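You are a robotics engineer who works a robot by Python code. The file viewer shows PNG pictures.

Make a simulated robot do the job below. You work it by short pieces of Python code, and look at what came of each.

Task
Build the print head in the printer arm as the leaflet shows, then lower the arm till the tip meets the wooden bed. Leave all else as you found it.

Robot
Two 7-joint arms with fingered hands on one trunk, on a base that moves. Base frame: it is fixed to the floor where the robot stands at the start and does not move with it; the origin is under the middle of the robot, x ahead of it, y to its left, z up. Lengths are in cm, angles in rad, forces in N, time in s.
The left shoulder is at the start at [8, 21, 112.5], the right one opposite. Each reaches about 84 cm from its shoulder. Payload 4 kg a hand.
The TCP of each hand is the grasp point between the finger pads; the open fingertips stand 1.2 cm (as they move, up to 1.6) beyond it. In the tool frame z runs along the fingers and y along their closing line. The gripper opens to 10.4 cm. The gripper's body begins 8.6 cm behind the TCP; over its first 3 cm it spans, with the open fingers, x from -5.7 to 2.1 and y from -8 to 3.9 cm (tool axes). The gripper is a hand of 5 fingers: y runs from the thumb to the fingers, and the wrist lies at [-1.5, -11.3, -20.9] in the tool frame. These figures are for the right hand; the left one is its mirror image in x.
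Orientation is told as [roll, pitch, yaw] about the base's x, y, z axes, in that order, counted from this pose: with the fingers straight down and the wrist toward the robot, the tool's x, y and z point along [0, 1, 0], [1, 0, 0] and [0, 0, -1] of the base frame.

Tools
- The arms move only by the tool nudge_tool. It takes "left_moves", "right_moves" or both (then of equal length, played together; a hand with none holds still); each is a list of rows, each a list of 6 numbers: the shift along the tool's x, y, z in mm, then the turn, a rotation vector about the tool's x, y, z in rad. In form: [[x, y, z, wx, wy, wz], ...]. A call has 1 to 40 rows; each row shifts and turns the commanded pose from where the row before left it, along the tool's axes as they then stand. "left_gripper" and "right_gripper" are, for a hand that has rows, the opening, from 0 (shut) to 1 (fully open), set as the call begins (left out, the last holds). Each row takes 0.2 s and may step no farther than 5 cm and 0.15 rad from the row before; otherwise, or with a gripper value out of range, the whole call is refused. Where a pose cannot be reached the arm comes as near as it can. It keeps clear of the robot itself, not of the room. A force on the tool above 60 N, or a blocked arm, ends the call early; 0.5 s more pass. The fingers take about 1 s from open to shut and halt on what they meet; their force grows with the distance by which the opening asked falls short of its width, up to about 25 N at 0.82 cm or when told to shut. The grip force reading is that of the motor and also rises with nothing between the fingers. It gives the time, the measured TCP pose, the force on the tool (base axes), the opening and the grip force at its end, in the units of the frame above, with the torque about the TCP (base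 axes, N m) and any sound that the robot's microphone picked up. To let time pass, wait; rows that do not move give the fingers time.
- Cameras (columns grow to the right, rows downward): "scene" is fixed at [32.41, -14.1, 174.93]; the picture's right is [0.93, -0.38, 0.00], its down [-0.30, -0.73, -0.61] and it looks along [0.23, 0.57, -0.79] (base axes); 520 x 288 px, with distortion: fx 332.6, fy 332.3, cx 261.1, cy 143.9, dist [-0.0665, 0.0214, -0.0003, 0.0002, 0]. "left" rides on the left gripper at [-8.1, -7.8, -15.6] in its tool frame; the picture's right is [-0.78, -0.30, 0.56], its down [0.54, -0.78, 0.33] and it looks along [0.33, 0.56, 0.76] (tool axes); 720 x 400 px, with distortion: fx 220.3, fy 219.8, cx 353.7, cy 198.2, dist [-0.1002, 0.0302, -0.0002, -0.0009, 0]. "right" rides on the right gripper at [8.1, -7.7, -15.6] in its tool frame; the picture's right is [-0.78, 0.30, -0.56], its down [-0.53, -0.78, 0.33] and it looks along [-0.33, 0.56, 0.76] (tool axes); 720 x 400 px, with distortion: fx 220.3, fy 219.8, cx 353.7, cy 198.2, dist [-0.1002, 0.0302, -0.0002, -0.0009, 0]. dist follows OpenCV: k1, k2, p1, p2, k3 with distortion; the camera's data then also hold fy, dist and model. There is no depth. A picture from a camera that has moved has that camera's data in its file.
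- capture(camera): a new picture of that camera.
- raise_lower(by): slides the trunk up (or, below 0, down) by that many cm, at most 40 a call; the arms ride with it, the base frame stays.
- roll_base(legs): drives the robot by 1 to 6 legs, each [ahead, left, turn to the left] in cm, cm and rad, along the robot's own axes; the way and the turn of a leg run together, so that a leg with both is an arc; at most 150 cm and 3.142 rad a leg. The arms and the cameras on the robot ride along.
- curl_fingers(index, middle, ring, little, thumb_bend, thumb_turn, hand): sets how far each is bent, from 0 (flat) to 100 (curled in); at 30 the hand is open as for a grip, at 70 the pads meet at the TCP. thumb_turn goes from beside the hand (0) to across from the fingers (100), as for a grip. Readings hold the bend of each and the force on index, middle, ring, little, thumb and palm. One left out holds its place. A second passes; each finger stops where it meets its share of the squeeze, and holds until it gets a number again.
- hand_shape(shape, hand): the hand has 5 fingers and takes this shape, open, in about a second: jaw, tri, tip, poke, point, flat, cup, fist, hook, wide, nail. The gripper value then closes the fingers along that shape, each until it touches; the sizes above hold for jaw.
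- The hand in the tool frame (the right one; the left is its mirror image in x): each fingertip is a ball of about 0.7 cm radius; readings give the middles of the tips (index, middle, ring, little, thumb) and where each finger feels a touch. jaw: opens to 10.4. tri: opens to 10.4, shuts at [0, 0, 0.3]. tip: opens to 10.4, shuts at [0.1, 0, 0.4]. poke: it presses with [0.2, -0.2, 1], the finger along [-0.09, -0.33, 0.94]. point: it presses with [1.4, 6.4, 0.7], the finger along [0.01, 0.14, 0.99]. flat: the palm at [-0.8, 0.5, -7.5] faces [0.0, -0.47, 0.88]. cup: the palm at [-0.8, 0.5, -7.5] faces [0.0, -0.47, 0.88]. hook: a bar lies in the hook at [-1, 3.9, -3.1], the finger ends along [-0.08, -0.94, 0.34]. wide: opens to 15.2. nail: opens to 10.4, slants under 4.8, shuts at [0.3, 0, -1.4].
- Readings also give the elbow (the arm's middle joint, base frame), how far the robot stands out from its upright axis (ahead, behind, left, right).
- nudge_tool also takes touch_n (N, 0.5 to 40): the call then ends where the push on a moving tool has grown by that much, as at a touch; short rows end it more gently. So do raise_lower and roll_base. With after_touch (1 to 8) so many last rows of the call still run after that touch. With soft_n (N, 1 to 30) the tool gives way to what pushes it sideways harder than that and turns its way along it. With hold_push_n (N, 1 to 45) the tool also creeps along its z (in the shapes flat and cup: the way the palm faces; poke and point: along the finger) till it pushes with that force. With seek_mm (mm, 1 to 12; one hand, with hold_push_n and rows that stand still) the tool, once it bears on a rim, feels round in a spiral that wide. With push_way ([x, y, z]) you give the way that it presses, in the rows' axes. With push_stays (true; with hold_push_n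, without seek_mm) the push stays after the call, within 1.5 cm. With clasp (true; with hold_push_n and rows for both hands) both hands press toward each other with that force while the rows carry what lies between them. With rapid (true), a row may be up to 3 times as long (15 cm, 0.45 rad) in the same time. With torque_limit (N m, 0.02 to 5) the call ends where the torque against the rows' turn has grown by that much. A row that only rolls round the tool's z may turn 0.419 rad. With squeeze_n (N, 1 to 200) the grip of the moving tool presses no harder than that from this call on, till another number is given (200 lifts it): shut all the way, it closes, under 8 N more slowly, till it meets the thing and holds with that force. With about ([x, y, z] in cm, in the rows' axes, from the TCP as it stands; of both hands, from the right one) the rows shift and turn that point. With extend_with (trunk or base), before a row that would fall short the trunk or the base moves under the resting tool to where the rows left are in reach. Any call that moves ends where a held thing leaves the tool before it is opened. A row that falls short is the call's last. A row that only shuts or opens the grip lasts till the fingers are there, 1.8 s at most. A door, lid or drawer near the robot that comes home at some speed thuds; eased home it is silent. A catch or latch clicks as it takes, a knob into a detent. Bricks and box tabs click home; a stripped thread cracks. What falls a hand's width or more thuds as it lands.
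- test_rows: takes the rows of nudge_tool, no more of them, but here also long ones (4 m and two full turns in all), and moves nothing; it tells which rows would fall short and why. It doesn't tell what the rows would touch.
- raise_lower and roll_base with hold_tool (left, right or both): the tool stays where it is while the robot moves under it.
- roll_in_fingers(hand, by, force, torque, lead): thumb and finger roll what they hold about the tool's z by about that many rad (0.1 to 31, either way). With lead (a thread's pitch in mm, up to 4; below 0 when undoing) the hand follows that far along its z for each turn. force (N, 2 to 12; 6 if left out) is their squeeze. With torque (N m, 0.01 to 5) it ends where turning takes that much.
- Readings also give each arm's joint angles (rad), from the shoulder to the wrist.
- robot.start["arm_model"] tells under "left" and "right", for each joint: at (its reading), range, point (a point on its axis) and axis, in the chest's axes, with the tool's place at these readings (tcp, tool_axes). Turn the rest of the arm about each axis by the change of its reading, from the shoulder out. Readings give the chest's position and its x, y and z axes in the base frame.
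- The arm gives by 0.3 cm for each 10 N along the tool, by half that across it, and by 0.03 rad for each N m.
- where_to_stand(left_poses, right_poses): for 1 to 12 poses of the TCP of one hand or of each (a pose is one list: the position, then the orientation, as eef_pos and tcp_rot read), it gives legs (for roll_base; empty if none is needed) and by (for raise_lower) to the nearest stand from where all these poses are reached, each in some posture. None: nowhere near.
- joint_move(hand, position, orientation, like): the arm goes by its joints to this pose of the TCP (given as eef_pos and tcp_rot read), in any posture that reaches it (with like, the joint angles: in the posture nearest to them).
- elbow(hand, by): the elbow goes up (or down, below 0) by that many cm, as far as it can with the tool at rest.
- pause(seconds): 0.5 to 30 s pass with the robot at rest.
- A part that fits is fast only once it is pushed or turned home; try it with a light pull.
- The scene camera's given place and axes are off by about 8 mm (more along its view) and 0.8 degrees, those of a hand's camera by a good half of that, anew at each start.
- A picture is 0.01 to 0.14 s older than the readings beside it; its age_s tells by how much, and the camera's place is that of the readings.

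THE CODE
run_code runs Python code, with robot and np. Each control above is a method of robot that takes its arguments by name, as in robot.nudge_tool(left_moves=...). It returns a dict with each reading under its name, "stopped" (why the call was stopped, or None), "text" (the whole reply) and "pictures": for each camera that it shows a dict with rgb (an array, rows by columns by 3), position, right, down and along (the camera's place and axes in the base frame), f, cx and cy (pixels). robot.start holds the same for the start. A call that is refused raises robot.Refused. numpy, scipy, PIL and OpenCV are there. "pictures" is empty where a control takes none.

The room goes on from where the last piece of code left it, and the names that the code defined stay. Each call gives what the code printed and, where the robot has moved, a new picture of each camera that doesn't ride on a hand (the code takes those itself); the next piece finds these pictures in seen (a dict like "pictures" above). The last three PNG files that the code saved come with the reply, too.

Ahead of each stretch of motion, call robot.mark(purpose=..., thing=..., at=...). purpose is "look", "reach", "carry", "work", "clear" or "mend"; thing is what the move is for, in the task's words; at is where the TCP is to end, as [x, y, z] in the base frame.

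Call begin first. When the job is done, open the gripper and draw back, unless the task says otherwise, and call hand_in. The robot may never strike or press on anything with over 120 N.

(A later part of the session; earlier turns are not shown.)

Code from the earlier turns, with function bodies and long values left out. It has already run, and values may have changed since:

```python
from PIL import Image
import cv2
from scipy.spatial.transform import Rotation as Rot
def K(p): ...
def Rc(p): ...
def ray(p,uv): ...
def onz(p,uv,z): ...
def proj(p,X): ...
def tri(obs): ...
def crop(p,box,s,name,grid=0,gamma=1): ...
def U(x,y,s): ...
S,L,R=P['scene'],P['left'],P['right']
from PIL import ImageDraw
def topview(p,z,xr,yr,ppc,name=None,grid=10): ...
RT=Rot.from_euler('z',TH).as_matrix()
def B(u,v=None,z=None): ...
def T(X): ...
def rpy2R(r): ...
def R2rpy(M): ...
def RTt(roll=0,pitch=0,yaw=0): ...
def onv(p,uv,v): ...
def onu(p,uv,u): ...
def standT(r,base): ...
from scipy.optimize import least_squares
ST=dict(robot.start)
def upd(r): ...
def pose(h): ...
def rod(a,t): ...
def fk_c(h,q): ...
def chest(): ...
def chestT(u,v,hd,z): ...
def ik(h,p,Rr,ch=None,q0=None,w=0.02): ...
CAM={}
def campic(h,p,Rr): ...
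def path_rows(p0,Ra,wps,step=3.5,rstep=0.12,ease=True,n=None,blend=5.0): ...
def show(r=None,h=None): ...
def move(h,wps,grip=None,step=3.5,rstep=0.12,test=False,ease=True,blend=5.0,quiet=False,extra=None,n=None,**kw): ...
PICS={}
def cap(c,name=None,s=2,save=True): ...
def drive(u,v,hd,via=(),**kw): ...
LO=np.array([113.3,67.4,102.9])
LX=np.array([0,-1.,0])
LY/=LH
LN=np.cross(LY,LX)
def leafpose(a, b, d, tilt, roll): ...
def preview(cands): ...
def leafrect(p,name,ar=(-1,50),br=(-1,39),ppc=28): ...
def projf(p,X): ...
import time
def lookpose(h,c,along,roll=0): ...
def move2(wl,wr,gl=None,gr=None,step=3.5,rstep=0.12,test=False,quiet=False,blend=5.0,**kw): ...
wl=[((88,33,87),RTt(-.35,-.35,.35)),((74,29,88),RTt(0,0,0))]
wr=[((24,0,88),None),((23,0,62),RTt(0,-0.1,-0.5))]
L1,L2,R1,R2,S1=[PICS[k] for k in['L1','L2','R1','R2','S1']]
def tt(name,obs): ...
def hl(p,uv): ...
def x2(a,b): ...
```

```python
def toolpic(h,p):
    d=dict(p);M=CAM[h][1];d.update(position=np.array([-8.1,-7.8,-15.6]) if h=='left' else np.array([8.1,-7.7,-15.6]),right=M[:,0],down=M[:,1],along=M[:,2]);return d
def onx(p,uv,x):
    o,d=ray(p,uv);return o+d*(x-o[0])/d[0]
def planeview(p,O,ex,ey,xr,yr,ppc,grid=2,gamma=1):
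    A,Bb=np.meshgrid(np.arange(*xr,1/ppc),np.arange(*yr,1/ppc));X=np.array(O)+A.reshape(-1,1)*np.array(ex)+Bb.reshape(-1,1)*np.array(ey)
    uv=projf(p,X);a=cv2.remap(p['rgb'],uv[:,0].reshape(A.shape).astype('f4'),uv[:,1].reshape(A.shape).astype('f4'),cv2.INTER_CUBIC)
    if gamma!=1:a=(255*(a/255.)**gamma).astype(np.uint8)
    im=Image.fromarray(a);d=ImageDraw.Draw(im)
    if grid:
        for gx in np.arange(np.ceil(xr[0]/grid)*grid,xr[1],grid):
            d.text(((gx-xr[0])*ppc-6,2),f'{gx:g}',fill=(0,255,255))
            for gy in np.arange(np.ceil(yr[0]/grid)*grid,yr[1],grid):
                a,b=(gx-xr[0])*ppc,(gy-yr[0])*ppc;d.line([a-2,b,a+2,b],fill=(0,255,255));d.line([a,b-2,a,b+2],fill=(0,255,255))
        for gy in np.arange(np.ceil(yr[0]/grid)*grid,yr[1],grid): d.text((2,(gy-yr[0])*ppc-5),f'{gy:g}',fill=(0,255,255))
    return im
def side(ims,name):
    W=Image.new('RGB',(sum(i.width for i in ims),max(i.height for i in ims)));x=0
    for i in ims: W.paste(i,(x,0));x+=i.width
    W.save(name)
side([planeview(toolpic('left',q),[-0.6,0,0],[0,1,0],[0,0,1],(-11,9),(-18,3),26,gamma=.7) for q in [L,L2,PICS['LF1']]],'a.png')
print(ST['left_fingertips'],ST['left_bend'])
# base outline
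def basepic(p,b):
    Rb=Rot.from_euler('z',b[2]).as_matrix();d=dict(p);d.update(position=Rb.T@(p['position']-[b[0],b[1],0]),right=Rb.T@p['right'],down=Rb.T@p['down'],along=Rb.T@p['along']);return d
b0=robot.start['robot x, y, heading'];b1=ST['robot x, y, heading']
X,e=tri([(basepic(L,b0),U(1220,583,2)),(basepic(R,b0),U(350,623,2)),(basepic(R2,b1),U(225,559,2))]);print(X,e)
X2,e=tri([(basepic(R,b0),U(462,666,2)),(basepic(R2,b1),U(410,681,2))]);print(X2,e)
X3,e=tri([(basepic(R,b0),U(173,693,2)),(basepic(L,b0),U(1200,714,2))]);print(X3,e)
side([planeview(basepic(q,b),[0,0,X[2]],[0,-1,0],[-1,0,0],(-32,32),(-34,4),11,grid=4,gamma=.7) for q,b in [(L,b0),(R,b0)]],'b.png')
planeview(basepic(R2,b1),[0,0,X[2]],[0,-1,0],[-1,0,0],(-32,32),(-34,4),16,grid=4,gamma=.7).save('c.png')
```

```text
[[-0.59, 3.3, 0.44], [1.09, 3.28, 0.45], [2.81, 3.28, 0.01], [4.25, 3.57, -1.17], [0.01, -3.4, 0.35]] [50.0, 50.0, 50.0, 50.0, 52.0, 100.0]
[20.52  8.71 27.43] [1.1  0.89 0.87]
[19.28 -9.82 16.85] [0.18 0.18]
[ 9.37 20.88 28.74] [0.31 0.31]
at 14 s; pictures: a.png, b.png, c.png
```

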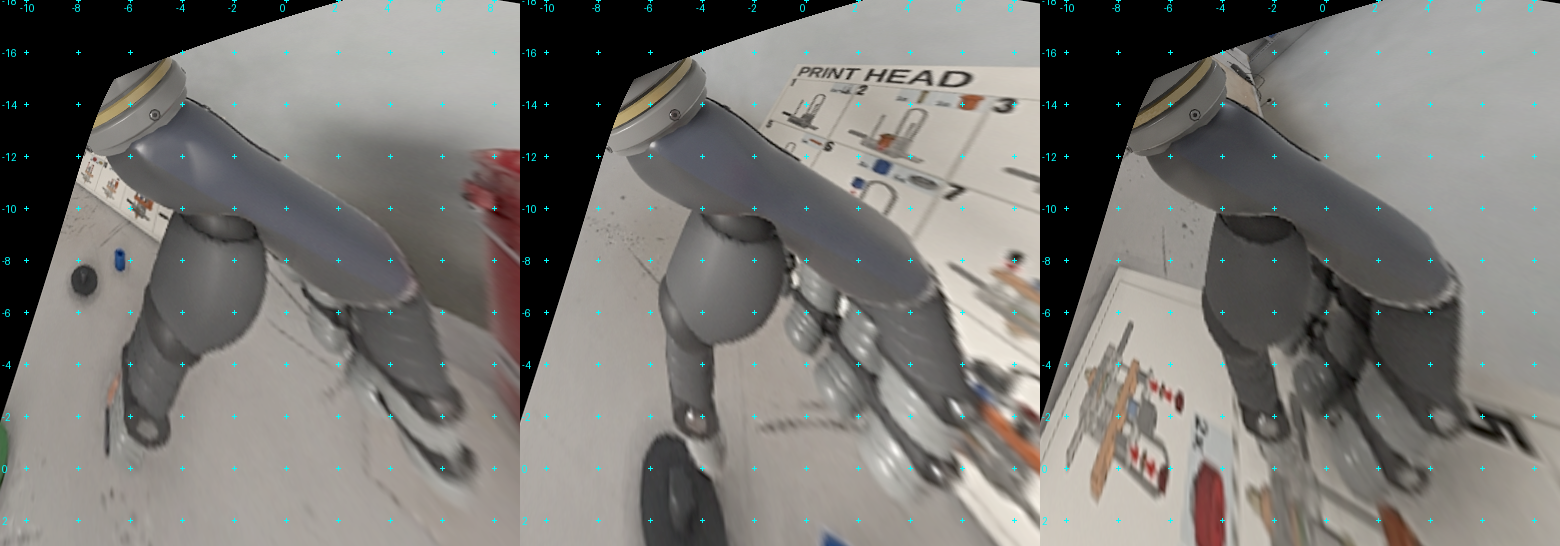

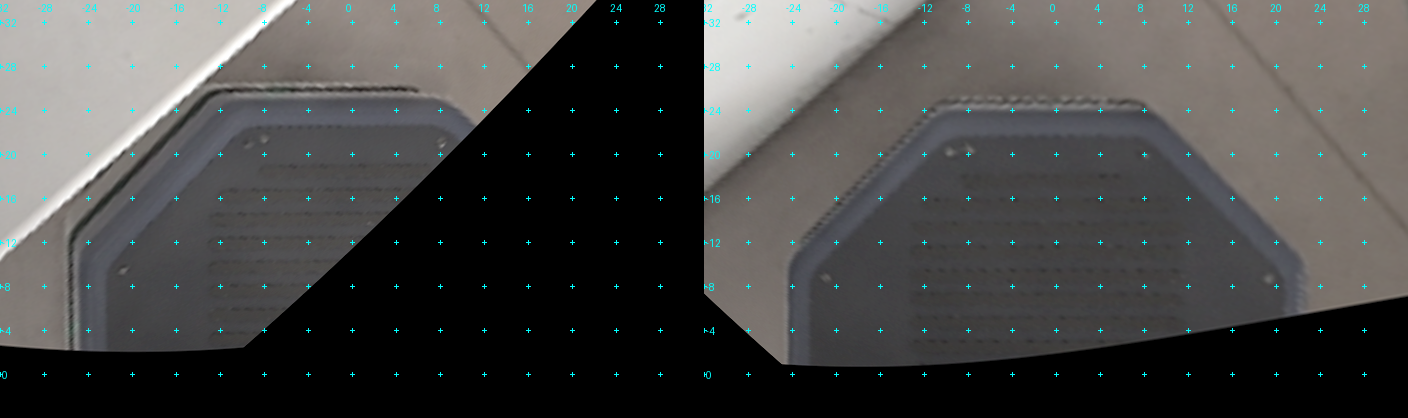

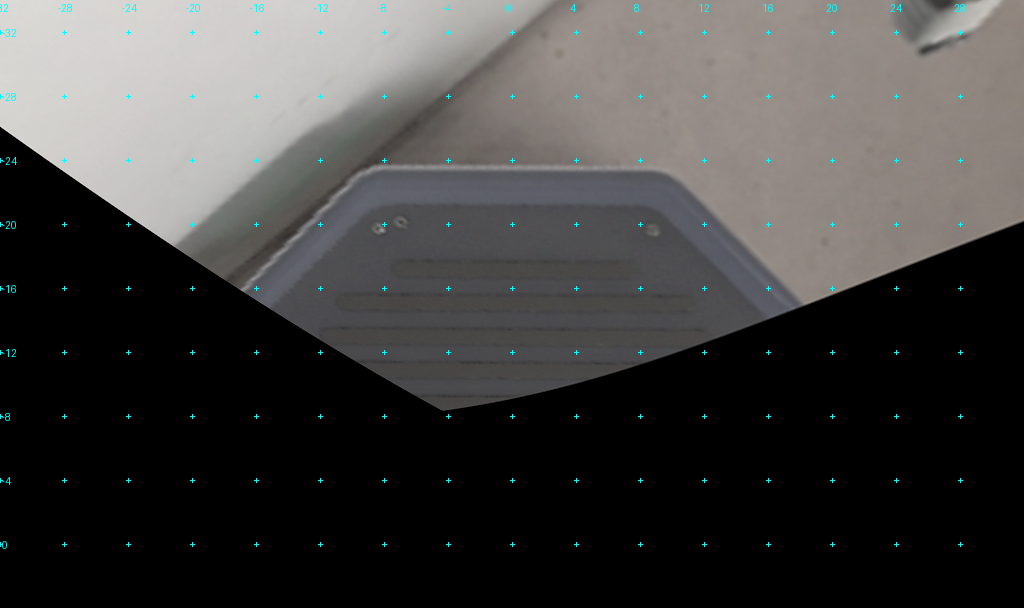

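```python
def capsule(a,b,r0,r1,n=None):
    a,b=np.array(a,float),np.array(b,float);n=n or int(np.linalg.norm(b-a)/.6)+2
    return [np.r_[a+(b-a)*t,r0+(r1-r0)*t] for t in np.linspace(0,1,n)]
def handmodel(h,op,shape='jaw'):
    """spheres (x,y,z,r,tag) in tool frame; tag 1 = gripping tips"""
    ty=op/2+.7;f=lambda a,b,c:np.interp(op,[1,5.1,10.4],[a,b,c]);out=[]
    for k,(x,dz) in enumerate([(0.6,0),(-1.1,0),(-2.8,-.35),(-4.3,-1.5)]):
        if shape=='tri' and k>1 or shape in('tip','nail') and k>0: ty_,o=5.9,10.4
        else: ty_,o=ty,op
        g=lambda a,b,c:np.interp(o,[1,5.1,10.4],[a,b,c])
        mcp=(x+.2*(k==0),3.0-.3*k*(k>1),-7.3+dz*.5);pip=(x+.2*(k==0),g(4.4,5.7,6.0),g(-2.3,-2.8,-3.1)+dz);dip=(x,g(3.2,5.2,6.6),g(.1,-.1,-.9)+dz);tip=(x,ty_,.4+dz)
        for s in capsule(mcp,pip,1.25,1.0)+capsule(pip,dip,.95,.85): out.append(np.r_[s,0])
        for s in capsule(dip,tip,.8,.7): out.append(np.r_[s,1])
    ip=(0,f(-2.2,-4.3,-5.6),f(-1.7,-1.7,-1.8));m=(-.2,f(-2.9,-3.8,-4.0),-5.5)
    for s in capsule((-.6,-2.6,-8.5),m,2.0,1.7)+capsule(m,ip,1.2,.95): out.append(np.r_[s,0])
    for s in capsule(ip,(0,-ty-.05,.3),.85,.7): out.append(np.r_[s,1])
    for x in [.4,-1,-2.5,-4.0]:
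        for s in capsule((x*.6-.6,-5,-13),(x,2.2,-8),2.2,1.7,7): out.append(np.r_[s,0])
    for s in capsule((-1.5,-6.3,-14.3),(-1.5,-11.3,-20.9),3.6,4.8,5): out.append(np.r_[s,0])
    for s in capsule((8.6,-8.3,-16.5),(2,-9,-17.5),2.2,1.2,4): out.append(np.r_[s,0])
    out=np.array(out)
    if h=='left': out[:,0]*=-1
    return out
def sd_cyl(X,c,r,z0,z1):
    a=np.hypot(X[:,0]-c[0],X[:,1]-c[1])-r;b=np.maximum(z0-X[:,2],X[:,2]-z1)
    return np.minimum(np.maximum(a,b),0)+np.hypot(np.maximum(a,0),np.maximum(b,0))
def sd_box(X,lo,hi):
    q=np.maximum(np.array(lo)-X,X-np.array(hi));return np.minimum(q.max(1),0)+np.linalg.norm(np.maximum(q,0),axis=1)
def clear(hm,pT,RTab,obs):
    X=pT+hm[:,:3]@RTab.T;res={}
    for n,o in obs.items():
        d=(sd_cyl(X,*o[1:]) if o[0]=='c' else sd_box(X,*o[1:]))-hm[:,3];res[n]=float(d.min())
    return res
ZT=70.5
TABLE=('b',(36.3,-135,0),(122.5,200,ZT))
RACK={'rack':('b',(90.5,-63.8,70),(115,-58.8,74)),'noz':('c',(105.4,-61.3),1.1,70,81.1),'aug':('c',(100,-61.3),.6,70,82),'hop':('c',(93.8,-61.3),2.6,70,82.7),'table':TABLE}
def search(h,pT,op,obs,umax=91.3,tiltmax=.3,shape='jaw',N=30000,top=8):
    rng=np.random.default_rng(0);hm=handmodel(h,op,shape);w=np.array([-1.5 if h=='right' else 1.5,-11.3,-20.9]);out=[]
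    for i in range(N):
        yaw=rng.uniform(-2.2,2.2);pit=rng.uniform(-tiltmax,tiltmax);ro=rng.uniform(-1.4,1.4);M=rpy2R([ro,pit,yaw]);W=pT+M@w
        if W[0]>umax: continue
        c=clear(hm,pT,M,obs);out.append((min(min(c.values()),1.5),round(W[0],1),np.round([ro,pit,yaw],2),{k:round(v,1) for k,v in c.items()}))
    out.sort(key=lambda t:-t[0]+.2*abs(t[2][0]))
    for o in out[:top]: print(round(o[0],2),*o[1:])
for h in ['right']:
    print('sleeve');search(h,np.array([111,-61.3,76.8]),5.2,RACK)
    print('sleeve tilt');search(h,np.array([111,-61.3,76.8]),5.2,RACK,tiltmax=.6)
    print('spacer');search(h,np.array([113,2.8,74.]),3,{'table':TABLE},tiltmax=.15)
    print('nozzle');search(h,np.array([105.4,-61.3,80.8]),3.2,{k:v for k,v in RACK.items() if k!='noz'},tiltmax=.1)
```

```text
sleeve
-0.83 91.0 [-1.11 -0.27  1.42] {'rack': 0.3, 'noz': -0.7, 'aug': -0.8, 'hop': 0.7, 'table': 1.4}
-0.8 90.9 [-1.26 -0.23  1.51] {'rack': 1.4, 'noz': -0.5, 'aug': -0.8, 'hop': 1.5, 'table': -0.8}
-0.89 91.3 [-1.34  0.07  1.6 ] {'rack': 1.3, 'noz': -0.2, 'aug': -0.9, 'hop': 1.1, 'table': 0.1}
-0.95 90.7 [-1.16 -0.29  1.43] {'rack': 0.2, 'noz': -0.7, 'aug': -0.9, 'hop': 0.6, 'table': 0.5}
-0.93 90.9 [-1.25 -0.17  1.51] {'rack': 1.6, 'noz': -0.5, 'aug': -0.9, 'hop': 1.2, 'table': -0.2}
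-0.93 91.1 [-1.29 -0.07  1.55] {'rack': 1.8, 'noz': -0.4, 'aug': -0.9, 'hop': 1.2, 'table': -0.1}
-0.98 90.7 [-1.03 -0.29  1.31] {'rack': -0.6, 'noz': -0.4, 'aug': -1.0, 'hop': -0.5, 'table': 2.8}
-0.97 91.2 [-1.12 -0.18  1.43] {'rack': 0.8, 'noz': -0.6, 'aug': -1.0, 'hop': 0.9, 'table': 2.0}
sleeve tilt
-0.55 91.3 [-0.38 -0.57 -0.08] {'rack': 0.1, 'noz': -0.5, 'aug': 1.7, 'hop': 0.9, 'table': 3.6}
-0.59 90.9 [ 0.3  -0.58 -0.73] {'rack': 0.0, 'noz': -0.6, 'aug': -0.4, 'hop': -0.2, 'table': 3.5}
-0.56 91.1 [-0.45 -0.59 -0.05] {'rack': 0.0, 'noz': -0.6, 'aug': 1.7, 'hop': 0.9, 'table': 3.5}
-0.59 91.0 [-0.5  -0.6  -0.01] {'rack': -0.0, 'noz': -0.6, 'aug': 1.8, 'hop': 1.0, 'table': 3.5}
-0.63 90.9 [-0.37 -0.59 -0.07] {'rack': 0.0, 'noz': -0.6, 'aug': 1.4, 'hop': 0.4, 'table': 3.5}
-0.74 90.9 [ 0.24 -0.57 -0.65] {'rack': 0.0, 'noz': -0.7, 'aug': -0.0, 'hop': -0.1, 'table': 3.5}
-0.67 91.2 [-0.95 -0.4   1.29] {'rack': -0.1, 'noz': -0.7, 'aug': -0.4, 'hop': -0.4, 'table': 3.3}
-0.78 90.7 [-0.51 -0.59  0.03] {'rack': 0.0, 'noz': -0.8, 'aug': 1.5, 'hop': 0.5, 'table': 3.5}
spacer
0.59 91.3 [-1.06 -0.15  0.98] {'table': 0.6}
0.44 91.3 [-1.08 -0.12  0.97] {'table': 0.4}
0.31 91.1 [ 0.94 -0.14 -0.95] {'table': 0.3}
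0.34 91.2 [-1.09 -0.13  0.99] {'table': 0.3}
0.27 91.0 [ 0.95 -0.14 -0.94] {'table': 0.3}
0.14 91.3 [ 0.96 -0.1  -1.06] {'table': 0.1}
0.12 91.1 [ 0.97 -0.11 -0.89] {'table': 0.1}
0.1 90.7 [ 1.01 -0.15 -0.9 ] {'table': 0.1}
nozzle
1.5 91.2 [ 0.25 -0.1  -0.75] {'rack': 5.6, 'aug': 1.6, 'hop': 4.3, 'table': 9.1}
1.5 91.1 [ 0.27 -0.09 -0.74] {'rack': 5.6, 'aug': 1.5, 'hop': 4.3, 'table': 9.0}
1.5 91.3 [ 0.27 -0.07 -0.74] {'rack': 5.6, 'aug': 1.6, 'hop': 4.4, 'table': 9.0}
1.5 91.1 [ 0.29 -0.08 -0.78] {'rack': 5.5, 'aug': 1.6, 'hop': 4.3, 'table': 8.9}
1.5 90.8 [ 0.29 -0.09 -0.76] {'rack': 5.6, 'aug': 1.5, 'hop': 4.2, 'table': 9.0}
1.5 91.2 [ 0.31 -0.08 -0.87] {'rack': 5.5, 'aug': 1.9, 'hop': 4.4, 'table': 8.9}
1.5 91.3 [ 0.31 -0.07 -0.85] {'rack': 5.5, 'aug': 1.8, 'hop': 4.4, 'table': 8.9}
1.5 90.8 [ 0.32 -0.08 -0.81] {'rack': 5.5, 'aug': 1.6, 'hop': 4.3, 'table': 8.9}
at 14 s; pictures: none, as the robot has not moved
```

```python
from scipy import ndimage as ndi
from scipy.sparse import lil_matrix
for n,p,h in [('L0',L,'left'),('R0',R,'right')]:
    PICS[n]=p;p['tool']=(np.array(robot.start[h+'_eef_pos']),rpy2R(robot.start[h+'_tcp_rot']))
for n,p in PICS.items(): p['cam']={'L':'left','R':'right','S':'scene'}[n[0]]
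def handmask(h):
    m=np.ones((400,720),np.uint8)
    poly=[(0,235),(120,235),(215,175),(265,145),(310,150),(365,170),(380,250),(400,310),(390,335),(320,315),(270,290),(220,365),(215,400),(0,400)] if h=='left' else [(720,270),(580,252),(490,180),(440,150),(400,152),(345,175),(335,250),(300,315),(310,342),(390,322),(435,300),(480,385),(485,400),(720,400)]
    cv2.fillPoly(m,[np.array(poly)],0);m[:3]=0;m[-3:]=0;m[:,:3]=0;m[:,-3:]=0;return m
HM={h:handmask(h) for h in['left','right']};HM['scene']=np.ones((288,520),np.uint8)
HE={h:np.zeros(6) for h in['left','right','scene']}   # camera-frame corrections: t(3), rotvec(3)
DP={}
PL={'table':np.array([70.5,0,0]),'leaf':np.zeros(3)}
def corr(p,he=None,dp=None):
    he=HE[p['cam']] if he is None else he
    M=Rc(p).T;c=np.array(p['position'])+M@he[:3];M=M@Rot.from_rotvec(he[3:]).as_matrix()
    if dp is not None: c=c+dp[:3];M=Rot.from_rotvec(dp[3:]).as_matrix()@M
    d=dict(p);d.update(position=c,right=M[:,0],down=M[:,1],along=M[:,2]);return d
def C(n): return corr(PICS[n],dp=DP.get(n))
def planedef(k,par=None):
    par=PL[k] if par is None else par
    if k=='table': return B(0,0,par[0]),B(1,0,0),B(0,1,0)
    n=LN+par[1]*LX+par[2]*LY;n/=np.linalg.norm(n);ex=LX-n*(LX@n);ex/=np.linalg.norm(ex);ey=np.cross(ex,n);ey*=np.sign(ey@LY)
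    return B(LO+24*LX+18*LY+par[0]*LN-24*ex-18*ey),B(ex),B(ey)
EXT={'table':((37,122),(-134,100),6),'leaf':((0.5,48),(0.5,37),8)}
RC={}
def rect(n,k):
    p=C(n);O,ex,ey=planedef(k);xr,yr,ppc=EXT[k]
    A,Bb=np.meshgrid(np.arange(*xr,1/ppc),np.arange(*yr,1/ppc));X=O+A.reshape(-1,1)*ex+Bb.reshape(-1,1)*ey
    uv=projf(p,X).reshape(*A.shape,2).astype('f4');g=cv2.cvtColor(p['rgb'],cv2.COLOR_RGB2GRAY).astype('f4')
    im=cv2.remap(g,uv[...,0],uv[...,1],cv2.INTER_CUBIC)
    hm=HM[p['cam']].copy()
    if k=='table':
        hs=cv2.cvtColor(p['rgb'],cv2.COLOR_RGB2HSV);hm&=(cv2.dilate(((hs[...,1]>70)&(hs[...,2]>50)).astype('u1'),np.ones((3,3),'u1'))==0).astype('u1')
        for lo,hi in OBJ:
            cs=np.array([[a,b,c] for a in(lo[0],hi[0]) for b in(lo[1],hi[1]) for c in(lo[2],hi[2])],float)
            pts_=np.concatenate([cs[i]+(cs[j]-cs[i])*np.linspace(0,1,8)[:,None] for i in range(8) for j in range(i)]);q=projf(p,B(pts_));q=q[q[:,0]!=-9]
            if len(q)>3: cv2.fillConvexPoly(hm,cv2.convexHull(np.clip(q,-2000,2000).astype('i4')),0)
    m=cv2.remap(hm,uv[...,0],uv[...,1],cv2.INTER_NEAREST)
    a=np.gradient(uv,axis=1)*ppc;b=np.gradient(uv,axis=0)*ppc;E=(a*a).sum(-1);G=(b*b).sum(-1);F=(a*b).sum(-1)
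    res=np.sqrt(np.maximum((E+G)/2-np.sqrt(((E-G)/2)**2+F*F),0))
    m&=(res>(1.8 if p['cam']=='scene' else 2.2)).astype('u1')
    im=np.log(np.maximum(im,10));im=cv2.GaussianBlur(im,(0,0),1.0)-cv2.GaussianBlur(im,(0,0),5)
    RC[n,k]=(im,cv2.erode(m,np.ones((25,25),'u1')),uv,res)
OBJ=[((43,-38,70.5),(78,-9,93)),((55,-29,84),(75,-14,112)),((62,-12,80),(67,-2,84)),((93,-38,70.5),(125,-5,104)),((94,18,70.5),(122,68,104)),((90,-65,70.5),(116,-58,83)),((54,-80,70.5),(71,-73,78)),((69,32,70.5),(76,38,73)),((112,1.5,70.5),(114,4,75)),((54,-97,70.5),(56.5,-95,75)),((99,-117,70.5),(110,-101,80)),((96.5,-86,70.5),(100,-82,72)),((58,-87,70.5),(62,-83,73))]
MT={}
def matchpair(a,b,k,sr=10):
    ia,ma,ua,ra=RC[a,k];ib,mb,ub,rb=RC[b,k];m=ma&mb;out=[]
    if m.sum()<200: return out
    f=cv2.goodFeaturesToTrack(ia,60,0.02,12,mask=m,blockSize=9);w=11
    for x,y in (f[:,0].astype(int) if f is not None else []):
        if min(x,y)<w+sr or y+w+sr>=ia.shape[0] or x+w+sr>=ia.shape[1]: continue
        t=ia[y-w:y+w+1,x-w:x+w+1];s=cv2.matchTemplate(ib[y-w-sr:y+w+sr+1,x-w-sr:x+w+sr+1],t,cv2.TM_CCOEFF_NORMED);j,i=np.unravel_index(s.argmax(),s.shape)
        if s.max()<.75 or not(0<i<2*sr and 0<j<2*sr) or t.std()<.006: continue
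        H=np.array([[s[j,i+1]-2*s[j,i]+s[j,i-1],(s[j+1,i+1]+s[j-1,i-1]-s[j+1,i-1]-s[j-1,i+1])/4],[0,s[j+1,i]-2*s[j,i]+s[j-1,i]]]);H[1,0]=H[0,1];ev=np.linalg.eigvalsh(-H)
        if ev[0]<.15*ev[1] or ev[0]<.01: continue
        d=-np.linalg.solve(H,[(s[j,i+1]-s[j,i-1])/2,(s[j+1,i]-s[j-1,i])/2]);xb,yb=x+i-sr+d[0],y+j-sr+d[1]
        uvb=[ndi.map_coordinates(ub[...,c],[[yb],[xb]],order=1)[0] for c in(0,1)]
        out.append(np.r_[ua[y,x],uvb,np.sqrt((.25/ra[y,x])**2+(.25/rb[y,x])**2+.02**2)])
    return out
def und(p,uv):
    n=cv2.undistortPointsIter(np.array(uv,float).reshape(-1,1,2),K(p),np.array(p['dist'],float),None,None,(3,60,1e-9))[:,0];return np.c_[n,np.ones(len(n))]
def domatch(names,others=None,sr=10,planes=('table','leaf')):
    for k in planes:
        for n in names: rect(n,k)
        al=[n for n in PICS if (n,k) in RC] if others is None else others
        for a in names:
            for b in al:
                if a==b or (b in names and b<a) or (b,k) not in RC: continue
                o=np.array(matchpair(a,b,k,sr));MT.pop((b,a,k),None);MT.pop((a,b,k),None)
                if len(o)>=2: MT[a,b,k]=(und(PICS[a],o[:,:2]),und(PICS[b],o[:,2:4]),o[:,4])
PTS={}   # name -> list of (pic,uv) hand-picked points
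def bundle(verbose=True,sp=.07,sr=.002):
    names=sorted({n for a,b,k in MT for n in(a,b)}|{n for v in PTS.values() for n,_ in v});cams=['left','right','scene'];free=[n for n in names if PICS[n]['cam']!='scene'];pn=list(PTS)
    x0=np.r_[np.concatenate([HE[c] for c in cams]),PL['table'][0],PL['leaf'],np.concatenate([DP.get(n,np.zeros(6)) for n in free]),np.array([tri([(C(n),uv) for n,uv in PTS[k]])[0] for k in pn]).ravel()]
    o=22+6*len(free);ix={n:22+6*i for i,n in enumerate(free)};M0={n:Rc(PICS[n]).T for n in names};PU={k:[(n,und(PICS[n],uv)[0]) for n,uv in PTS[k]] for k in pn}
    def f(x,parts=False):
        cp={}
        Rh={c:Rot.from_rotvec(x[6*i+3:6*i+6]).as_matrix() for i,c in enumerate(cams)}
        for n in names:
            p=PICS[n];i=cams.index(p['cam']);c=p['position']+M0[n]@x[6*i:6*i+3];M=M0[n]@Rh[p['cam']]
            if n in ix: d=x[ix[n]:ix[n]+6];c=c+d[:3];M=Rot.from_rotvec(d[3:]).as_matrix()@M
            cp[n]=(c,M)
        pd={'table':planedef('table',[x[18]]),'leaf':planedef('leaf',x[19:22])};pd={k:(v[0],np.array(v[1:]),np.cross(v[1],v[2])) for k,v in pd.items()};r=[]
        for (a,b,k),(na,nb,s) in MT.items():
            O,E,N=pd[k];q=[]
            for n,nn in((a,na),(b,nb)):
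                c,M=cp[n];d=nn@M.T;q.append(c+d*(((O-c)@N)/(d@N))[:,None])
            e=((q[0]-q[1])@E.T/s[:,None]);e=e*np.sqrt(np.log1p((e*e).sum(1)/4)*4/np.maximum((e*e).sum(1),1e-9))[:,None];r.append(e.ravel()*.7)
        for i,k in enumerate(pn):
            for n,nn in PU[k]:
                c,M=cp[n];y=M.T@(x[o+3*i:o+3*i+3]-c);e=(y[:2]/y[2]-nn[:2])*PICS[n]['f']/.5;r.append(e*np.sqrt(np.log1p(e@e/4)*4/max(e@e,1e-9)))
        if parts: return r
        r.append(x[:18]/np.r_[[.3]*3,[.006]*3,[.3]*3,[.006]*3,[.6]*3,[.012]*3]);r.append(x[22:o]/np.tile([sp]*3+[sr]*3,len(free)));r.append(x[19:22]/[2,.1,.1])
        r.append(np.array([(x[18]-ZTOUCH[0])/ZTOUCH[1]]))
        for c,(X,nn,sg) in TIPS:
            i=cams.index(c);y=Rh[c].T@(CAMN[c][1].T@(X-CAMN[c][0])-x[6*i:6*i+3]);r.append((y[:2]/y[2]-nn[:2])*220/sg)
        return np.concatenate(r)
    s=least_squares(f,x0,x_scale='jac',max_nfev=25);x=s.x
    for i,c in enumerate(cams): HE[c]=x[6*i:6*i+6]
    PL['table']=np.array([x[18],0,0]);PL['leaf']=x[19:22]
    for n in free: DP[n]=x[ix[n]:ix[n]+6]
    sd=np.sqrt(np.diag(np.linalg.pinv(s.jac.T@s.jac)))
    if verbose:
        for i,c in enumerate(cams): print(c,'t',HE[c][:3],'+-',sd[6*i:6*i+3],'r(mrad)',HE[c][3:]*1e3,'+-',sd[6*i+3:6*i+6]*1e3)
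        D=np.array([DP[n] for n in free]);print('table z %.2f +- %.2f'%(x[18],sd[18]),'leaf',x[19:22],'rms %.2f'%np.sqrt(np.mean(s.fun**2)),'n',len(s.fun),'pose noise',D[:,:3].std(0),D[:,3:].std(0)*1e3)
    return {k:T(x[o+3*i:o+3*i+3]) for i,k in enumerate(pn)}
ZTOUCH=[70.5,3];TIPS=[]
CAMN={h:(np.mean([p['tool'][1].T@(p['position']-p['tool'][0]) for p in PICS.values() if p['cam']==h],0),Rot.from_matrix([p['tool'][1].T@Rc(p).T for p in PICS.values() if p['cam']==h]).mean().as_matrix()) for h in['left','right']}
for n,p in PICS.items():
    if p['cam']!='scene': print(n,p['tool'][1].T@(p['position']-p['tool'][0]),1e3*Rot.from_matrix(CAMN[p['cam']][1].T@p['tool'][1].T@Rc(p).T).as_rotvec())
t0=time.time()
for it in range(2):
    domatch(list(PICS));print({k:len(v[2]) for k,v in MT.items()} if it else '');bundle()
print(time.time()-t0)
```

```text
L1 [ -8.2   -7.62 -15.35] [-0.47  1.26 -0.89]
R1 [  8.33  -7.82 -15.64] [ 0.39  0.04 -0.98]
LF1 [ -7.99  -7.89 -15.54] [-0.8   1.04 -1.59]
LF2 [ -8.35  -7.9  -15.57] [0.22 0.96 1.01]
LF3 [ -8.07  -7.92 -15.47] [-0.26 -0.73 -0.78]
L2 [ -8.07  -7.74 -15.36] [ 1.29 -2.03  1.44]
R2 [  8.18  -7.73 -15.5 ] [-0.11 -0.47 -0.63]
L0 [ -8.2   -7.72 -15.41] [ 0.02 -0.49  0.81]
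R0 [  8.23  -7.72 -15.63] [-0.29  0.43  1.62]

left t [0.22 0.18 0.22] +- [0.11 0.11 0.15] r(mrad) [2.54 2.35 5.9 ] +- [1.74 1.89 1.92]
right t [ 0.44 -0.12  0.63] +- [0.19 0.17 0.16] r(mrad) [1.55 0.79 0.55] +- [2.88 3.37 2.6 ]
scene t [-0.07 -0.23  0.06] +- [0.33 0.37 0.27] r(mrad) [-11.36   0.33  -0.44] +- [2.83 2.57 2.19]
table z 70.01 +- 0.17 leaf [ 1.29  0.   -0.  ] rms 0.34 n 756 pose noise [0.03 0.06 0.03] [0.8  0.3  1.09]
{('L1', 'R1', 'table'): 26, ('L1', 'S1', 'table'): 14, ('L1', 'L2', 'table'): 12, ('L1', 'R0', 'table'): 2, ('R1', 'S1', 'table'): 18, ('L2', 'R1', 'table'): 5, ('L2', 'S1', 'table'): 5, ('L0', 'L1', 'table'): 20, ('L0', 'R1', 'table'): 20, ('L0', 'S1', 'table'): 11, ('L1', 'S1', 'leaf'): 2, ('L1', 'LF2', 'leaf'): 2, ('L1', 'LF3', 'leaf'): 2, ('LF1', 'S1', 'leaf'): 35, ('LF1', 'LF2', 'leaf'): 20, ('LF1', 'LF3', 'leaf'): 15, ('LF2', 'S1', 'leaf'): 38, ('LF2', 'LF3', 'leaf'): 37, ('LF3', 'S1', 'leaf'): 38, ('L2', 'S1', 'leaf'): 41, ('L2', 'LF1', 'leaf'): 25, ('L2', 'LF2', 'leaf'): 47, ('L2', 'LF3', 'leaf'): 44, ('L0', 'S1', 'leaf'): 6, ('L0', 'LF1', 'leaf'): 3, ('L0', 'LF2', 'leaf'): 4}
left t [0.22 0.19 0.24] +- [0.1  0.1  0.15] r(mrad) [2.48 2.73 6.27] +- [1.61 1.81 1.89]
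right t [ 0.44 -0.13  0.63] +- [0.19 0.15 0.16] r(mrad) [0.53 0.53 0.15] +- [2.73 3.27 2.47]
scene t [-0.02 -0.05  0.1 ] +- [0.29 0.32 0.25] r(mrad) [-10.26  -0.07   0.5 ] +- [2.42 2.18 2.06]
table z 69.99 +- 0.17 leaf [ 1.24 -0.   -0.  ] rms 0.26 n 1054 pose noise [0.03 0.06 0.03] [0.82 0.35 1.19]
15.85355806350708
at 14 s; pictures: none, as the robot has not moved
```

```python
ZT=70.0
def TP(n):
    """picture with corrected camera, in the table frame"""
    p=C(n) if isinstance(n,str) else n;d=dict(p)
    for k in('position','right','down','along'): d[k]=T(p[k])
    return d
def basis(ax):
    ax=np.array(ax,float);ax/=np.linalg.norm(ax);a=np.array([1.,0,0])-ax*ax[0];a/=np.linalg.norm(a);return a,np.cross(ax,a),ax
def sample(prims,p,ref=None):
    X=[];D=[];o=p['position']
    for i,pr in enumerate(prims):
        k=pr[0]
        if k=='line':
            a,b=np.array(pr[1],float),np.array(pr[2],float);n=pr[3] if len(pr)>3 else 14;t=np.linspace(.08,.92,n)[:,None];X.append(a+(b-a)*t);D.append(np.tile(b-a,(n,1)))
        else:
            c=np.array(pr[1],float);ax=pr[4] if len(pr)>4 else (0,0,1)
            if k=='side': ax=np.array(pr[2],float)-c
            a,b,ax=basis(ax);w=o-c;ph=np.arctan2(w@b,w@a);dd=np.hypot(w@a,w@b)
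            if k=='circ':
                r=pr[2];al=np.arccos(np.clip(r/dd,-1,.95))
                rg={'full':(0,2*np.pi*23/24),'near':(-al*.9,al*.9),'far':(al*1.05,2*np.pi-al*1.05)}[pr[3]] if isinstance(pr[3],str) else pr[3]
                t=ph+np.linspace(*rg,24 if pr[3]=='full' else 13)[:,None];X.append(c+r*(np.cos(t)*a+np.sin(t)*b));D.append(-np.sin(t)*a+np.cos(t)*b)
            else:
                r0,r1=(pr[3],pr[3]) if np.isscalar(pr[3]) else pr[3];al=np.arccos(np.clip(r0/dd,-1,.95));c1=np.array(pr[2],float);t=np.linspace(.1,.9,10)[:,None]
                for sg in(-1,1):
                    e=np.cos(ph+sg*al)*a+np.sin(ph+sg*al)*b;X.append(c+r0*e+(c1+r1*e-c-r0*e)*t);D.append(np.tile(c1+r1*e-c-r0*e,(10,1)))
    X=np.concatenate(X);D=np.concatenate(D);uv=projf(p,X);t=projf(p,X+.01*D/np.linalg.norm(D,axis=1)[:,None])-uv;t/=np.maximum(np.linalg.norm(t,axis=1),1e-9)[:,None]
    return uv,np.c_[-t[:,1],t[:,0]]
def edges(p,uv,nr,w):
    s=np.arange(-w-1,w+1.01,.25);pp=uv[:,None]+s[None,:,None]*nr[:,None];im=np.sqrt(p['rgb'].astype('f4'))*16;tg=np.c_[nr[:,1],-nr[:,0]]
    v=np.mean([cv2.remap(im,(pp[...,0]+k*tg[:,None,0]).astype('f4'),(pp[...,1]+k*tg[:,None,1]).astype('f4'),cv2.INTER_CUBIC) for k in(-.7,0,.7)],0)
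    g=np.linalg.norm(ndi.gaussian_filter1d(v,1.6,axis=1,order=1),axis=2)*4;sc=g*np.exp(-.5*(s/(w*1.1))**2);sc[:,:4]=0;sc[:,-4:]=0;j=sc.argmax(1);r=np.arange(len(j))
    for _ in range(2): j=np.clip(j+(g[r,j+1]>g[r,j])*1-(g[r,j-1]>g[r,j])*1,1,len(s)-2)
    den=g[r,j-1]-2*g[r,j]+g[r,j+1];off=s[j]+.25*np.clip((g[r,j-1]-g[r,j+1])/(2*np.where(den<-1e-6,den,-1e9)),-1,1)
    ok=(uv[:,0]>2)&(uv[:,1]>2)&(uv[:,0]<im.shape[1]-3)&(uv[:,1]<im.shape[0]-3)&(g[r,j]>4)&(den<0)
    return off,ok*np.minimum(g[r,j]/14,1)
def fit(model,x0,pics,free=None,ws=(4,2.5,1.5,1.2),name='a.png',masks=None,pad=14,size=460,prior=None,verbose=True,gamma=.8):
    x=dict(x0);free=list(x) if free is None else list(free);ps=[TP(n) if isinstance(n,str) else n for n in pics];sd=None
    for w in (ws if free else ()):
        obs=[]
        for i,p in enumerate(ps):
            uv,nr=sample(model(x,i),p);off,wt=edges(p,uv,nr,w)
            if masks and masks[i] is not None:
                q=np.clip(uv.round().astype(int),0,[p['rgb'].shape[1]-1,p['rgb'].shape[0]-1]);wt=wt*masks[i][q[:,1],q[:,0]]
            obs.append((uv+off[:,None]*nr,nr,wt))
        def f(v):
            y={**x,**dict(zip(free,v))};r=[((sample(model(y,i),p)[0]-o[0])*o[1]).sum(1)*o[2] for i,(p,o) in enumerate(zip(ps,obs))]
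            r.append(np.array([(y[k]-x0[k])/(prior or {}).get(k,3)*.3 for k in free]));return np.concatenate(r)
        s=least_squares(f,[x[k] for k in free],loss='cauchy',f_scale=max(.3,w/5),diff_step=None);x.update(zip(free,map(float,s.x)));sd=np.sqrt(np.diag(np.linalg.pinv(s.jac.T@s.jac)))*.4
    if verbose and free: print(', '.join('%s %.2f±%.2f'%(k,x[k],e) if abs(e)>.005 else '%s %.3f±%.3f'%(k,x[k],e) for k,e in zip(free,sd)),'| med %.2f px'%np.median(np.abs(s.fun[s.fun!=0])))
    if name:
        ims=[]
        for i,p in enumerate(ps):
            uv,_=sample(model(x,i),p);H,W=p['rgb'].shape[:2];q=uv[(uv[:,0]>0)&(uv[:,0]<W)&(uv[:,1]>0)&(uv[:,1]<H)]
            if not len(q): continue
            c=(q.min(0)+q.max(0))/2;hw=(q.max(0)-q.min(0)).max()/2+pad;box=tuple(int(t) for t in(c[0]-hw,c[1]-hw,c[0]-hw+int(2*hw),c[1]-hw+int(2*hw)));sc=size/(box[2]-box[0])
            im=crop(p,box,sc,'/tmp/x.jpg',grid=10 if hw<45 else 20 if hw<90 else 50,gamma=gamma);d=ImageDraw.Draw(im)
            for a,b in uv: a,b=(a-box[0]+.5)*sc,(b-box[1]+.5)*sc;d.ellipse([a-1.2,b-1.2,a+1.2,b+1.2],fill=(255,0,255))
            ims.append(im)
        side(ims,name)
    return x
def ringm(x,i=0):
    z0=x.get('z',ZT);c0=(x['u'],x['v'],z0);c1=(x['u'],x['v'],z0+x['h'])
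    pr=[('circ',c1,x['r'],'far'),('circ',c0,x['r'],'near')]
    if 'ri' in x: pr.append(('circ',c1,x['ri'],'full'))
    if x['h']>1.45: pr.append(('side',c0,c1,x['r']))
    return pr
print(T(onz(C('L1'),U(1008,540,2),70.5)))
GREEN=fit(ringm,dict(u=51.6,v=28.7,h=.9,r=2.7,ri=1.5),['L1','R1','S1'],name='a.png')
# counter edge
for n,uvs in {'L0':[(1322,5),(1210,335),(1085,790)],'L1':[(1435,30),(1300,370),(1205,790)],'R0':[(10,502),(500,433)],'R1':[(10,592),(500,489)],'S1':[(130,512),(600,780)]}.items(): print(n,[T(onz(C(n),U(*q,3 if n=='S1' else 2),70))[:2].round(2).tolist() for q in uvs])
def prm(x,i):
    a=x['a'];e=np.array([-np.sin(a),np.cos(a),0]);f_=np.array([np.cos(a),np.sin(a),0]);c=np.array([x['u'],x['v'],x['z']]);Z=np.array([0,0,1.])
    pr=[('circ',c,x['rh'],'full')]
    for s in(-1,1): pr.append(('side',c+s*x['d']*e+Z*.5,c+s*x['d']*e+Z*14,x['rr']))
    pr+=[('line',c-x['w']*f_-x['l']*e,c-x['w']*f_+x['l']*e),('line',c-x['w']*f_+x['l']*e,c+x['w']*f_+x['l']*e),('line',c-x['w']*f_-x['l']*e-x['t']*Z,c-x['w']*f_+x['l']*e-x['t']*Z)]
    return pr
PR=fit(prm,dict(u=57.3,v=-21.3,z=83.6,a=0,rh=1.8,d=5.8,rr=.4,w=3,l=7.5,t=2.8),['L0','R0','R1'],name='b.png',size=520)
```

```text
[50.11 27.88 70.5 ]
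u 51.31±0.03, v 28.62±0.02, h 0.43±0.07, r 2.44±0.03, ri 1.76±0.02 | med 0.62 px
L0 [[35.97, -55.57], [35.65, -22.75], [35.6, 15.11]]
L1 [[36.36, -21.4], [36.1, 7.66], [35.81, 38.8]]
R0 [[36.45, 2.74], [36.48, -23.69]]
R1 [[36.34, 30.43], [36.39, 5.23]]
S1 [[36.29, 72.82], [36.19, 0.77]]
u 56.89±0.02, v -21.31±0.02, z 83.88±0.03, a 0.003±0.003, rh 2.06±0.02, d 5.79±0.02, rr 0.27±0.01, w 3.41±0.03, l 7.44±0.02, t 2.45±0.04 | med 0.23 px
at 14 s; pictures: a.png, b.png
```

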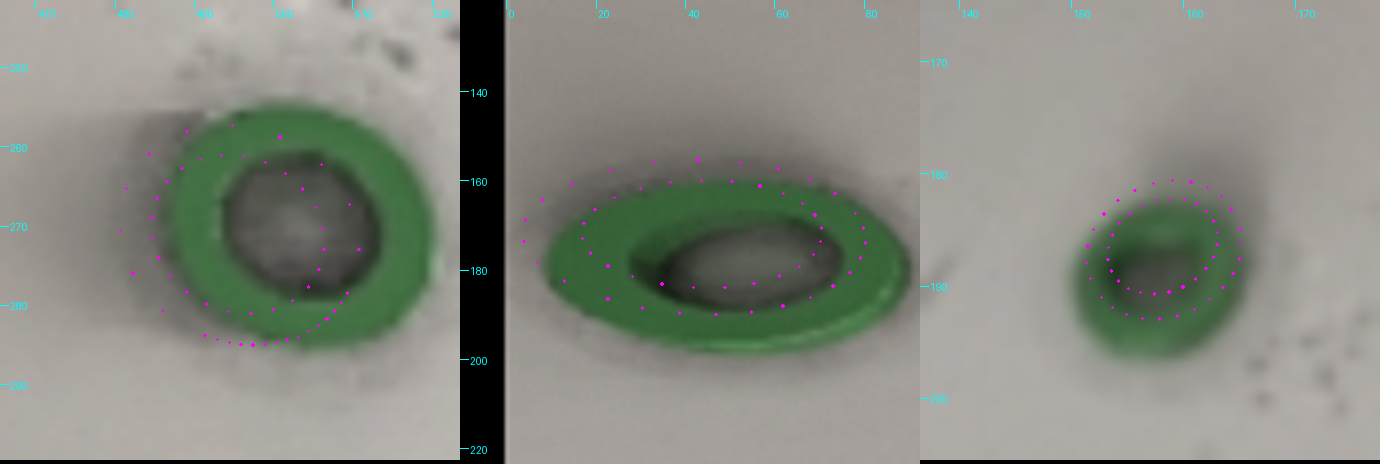

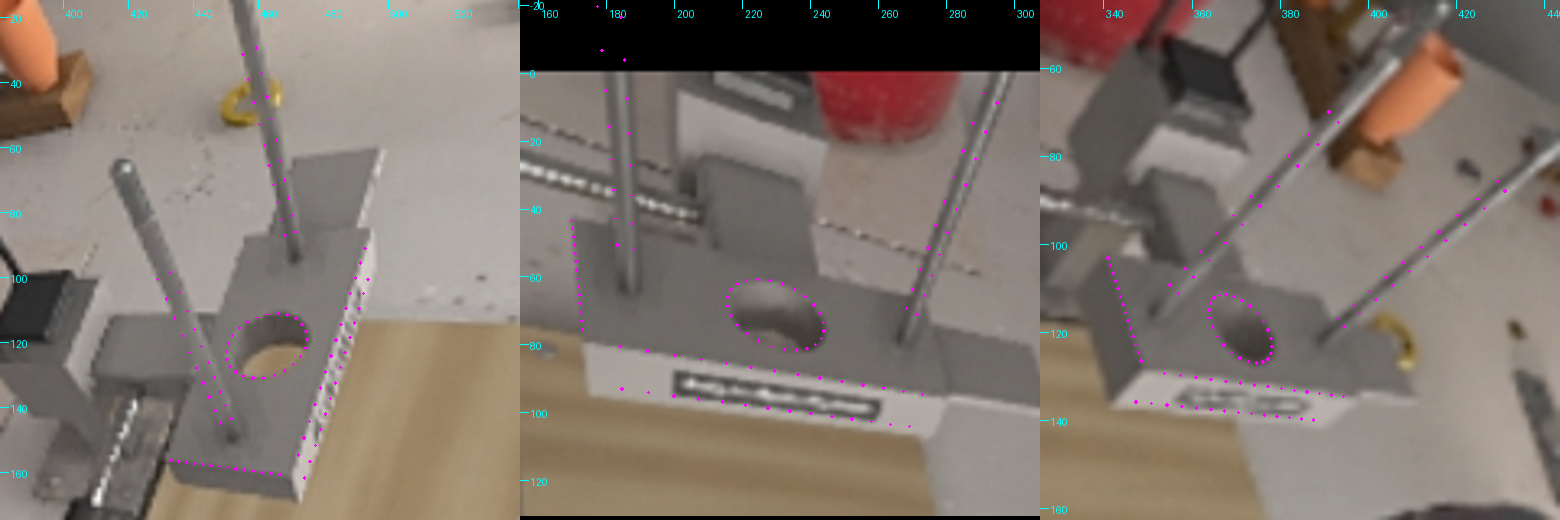

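```python
print(tri([(TP('L1'),(504,269.5)),(TP('R1'),(50,178.5)),(TP('S1'),(158,188.5))]))
GREEN=fit(ringm,dict(u=50.2,v=27.9,h=.9,r=2.6,ri=1.6),['L1','R1','S1'],name='a.png',ws=(2.5,1.5,1.2))
crop(PICS['LF2'],(500,40,640,150),9,'b.png');
side([Image.fromarray(leafrect(PICS['LF3'],None,(38,47),(5,15.5),70)),Image.fromarray(leafrect(PICS['LF3'],None,(25,36),(27,39),70))],'c.png')
```

```text
(array([50.16, 27.92, 71.07]), array([0.1 , 0.25, 0.27]))
u 50.20±0.02, v 27.95±0.01, h 0.86±0.05, r 2.68±0.01, ri 1.63±0.01 | med 0.14 px
at 14 s; pictures: a.png, b.png, c.png
```

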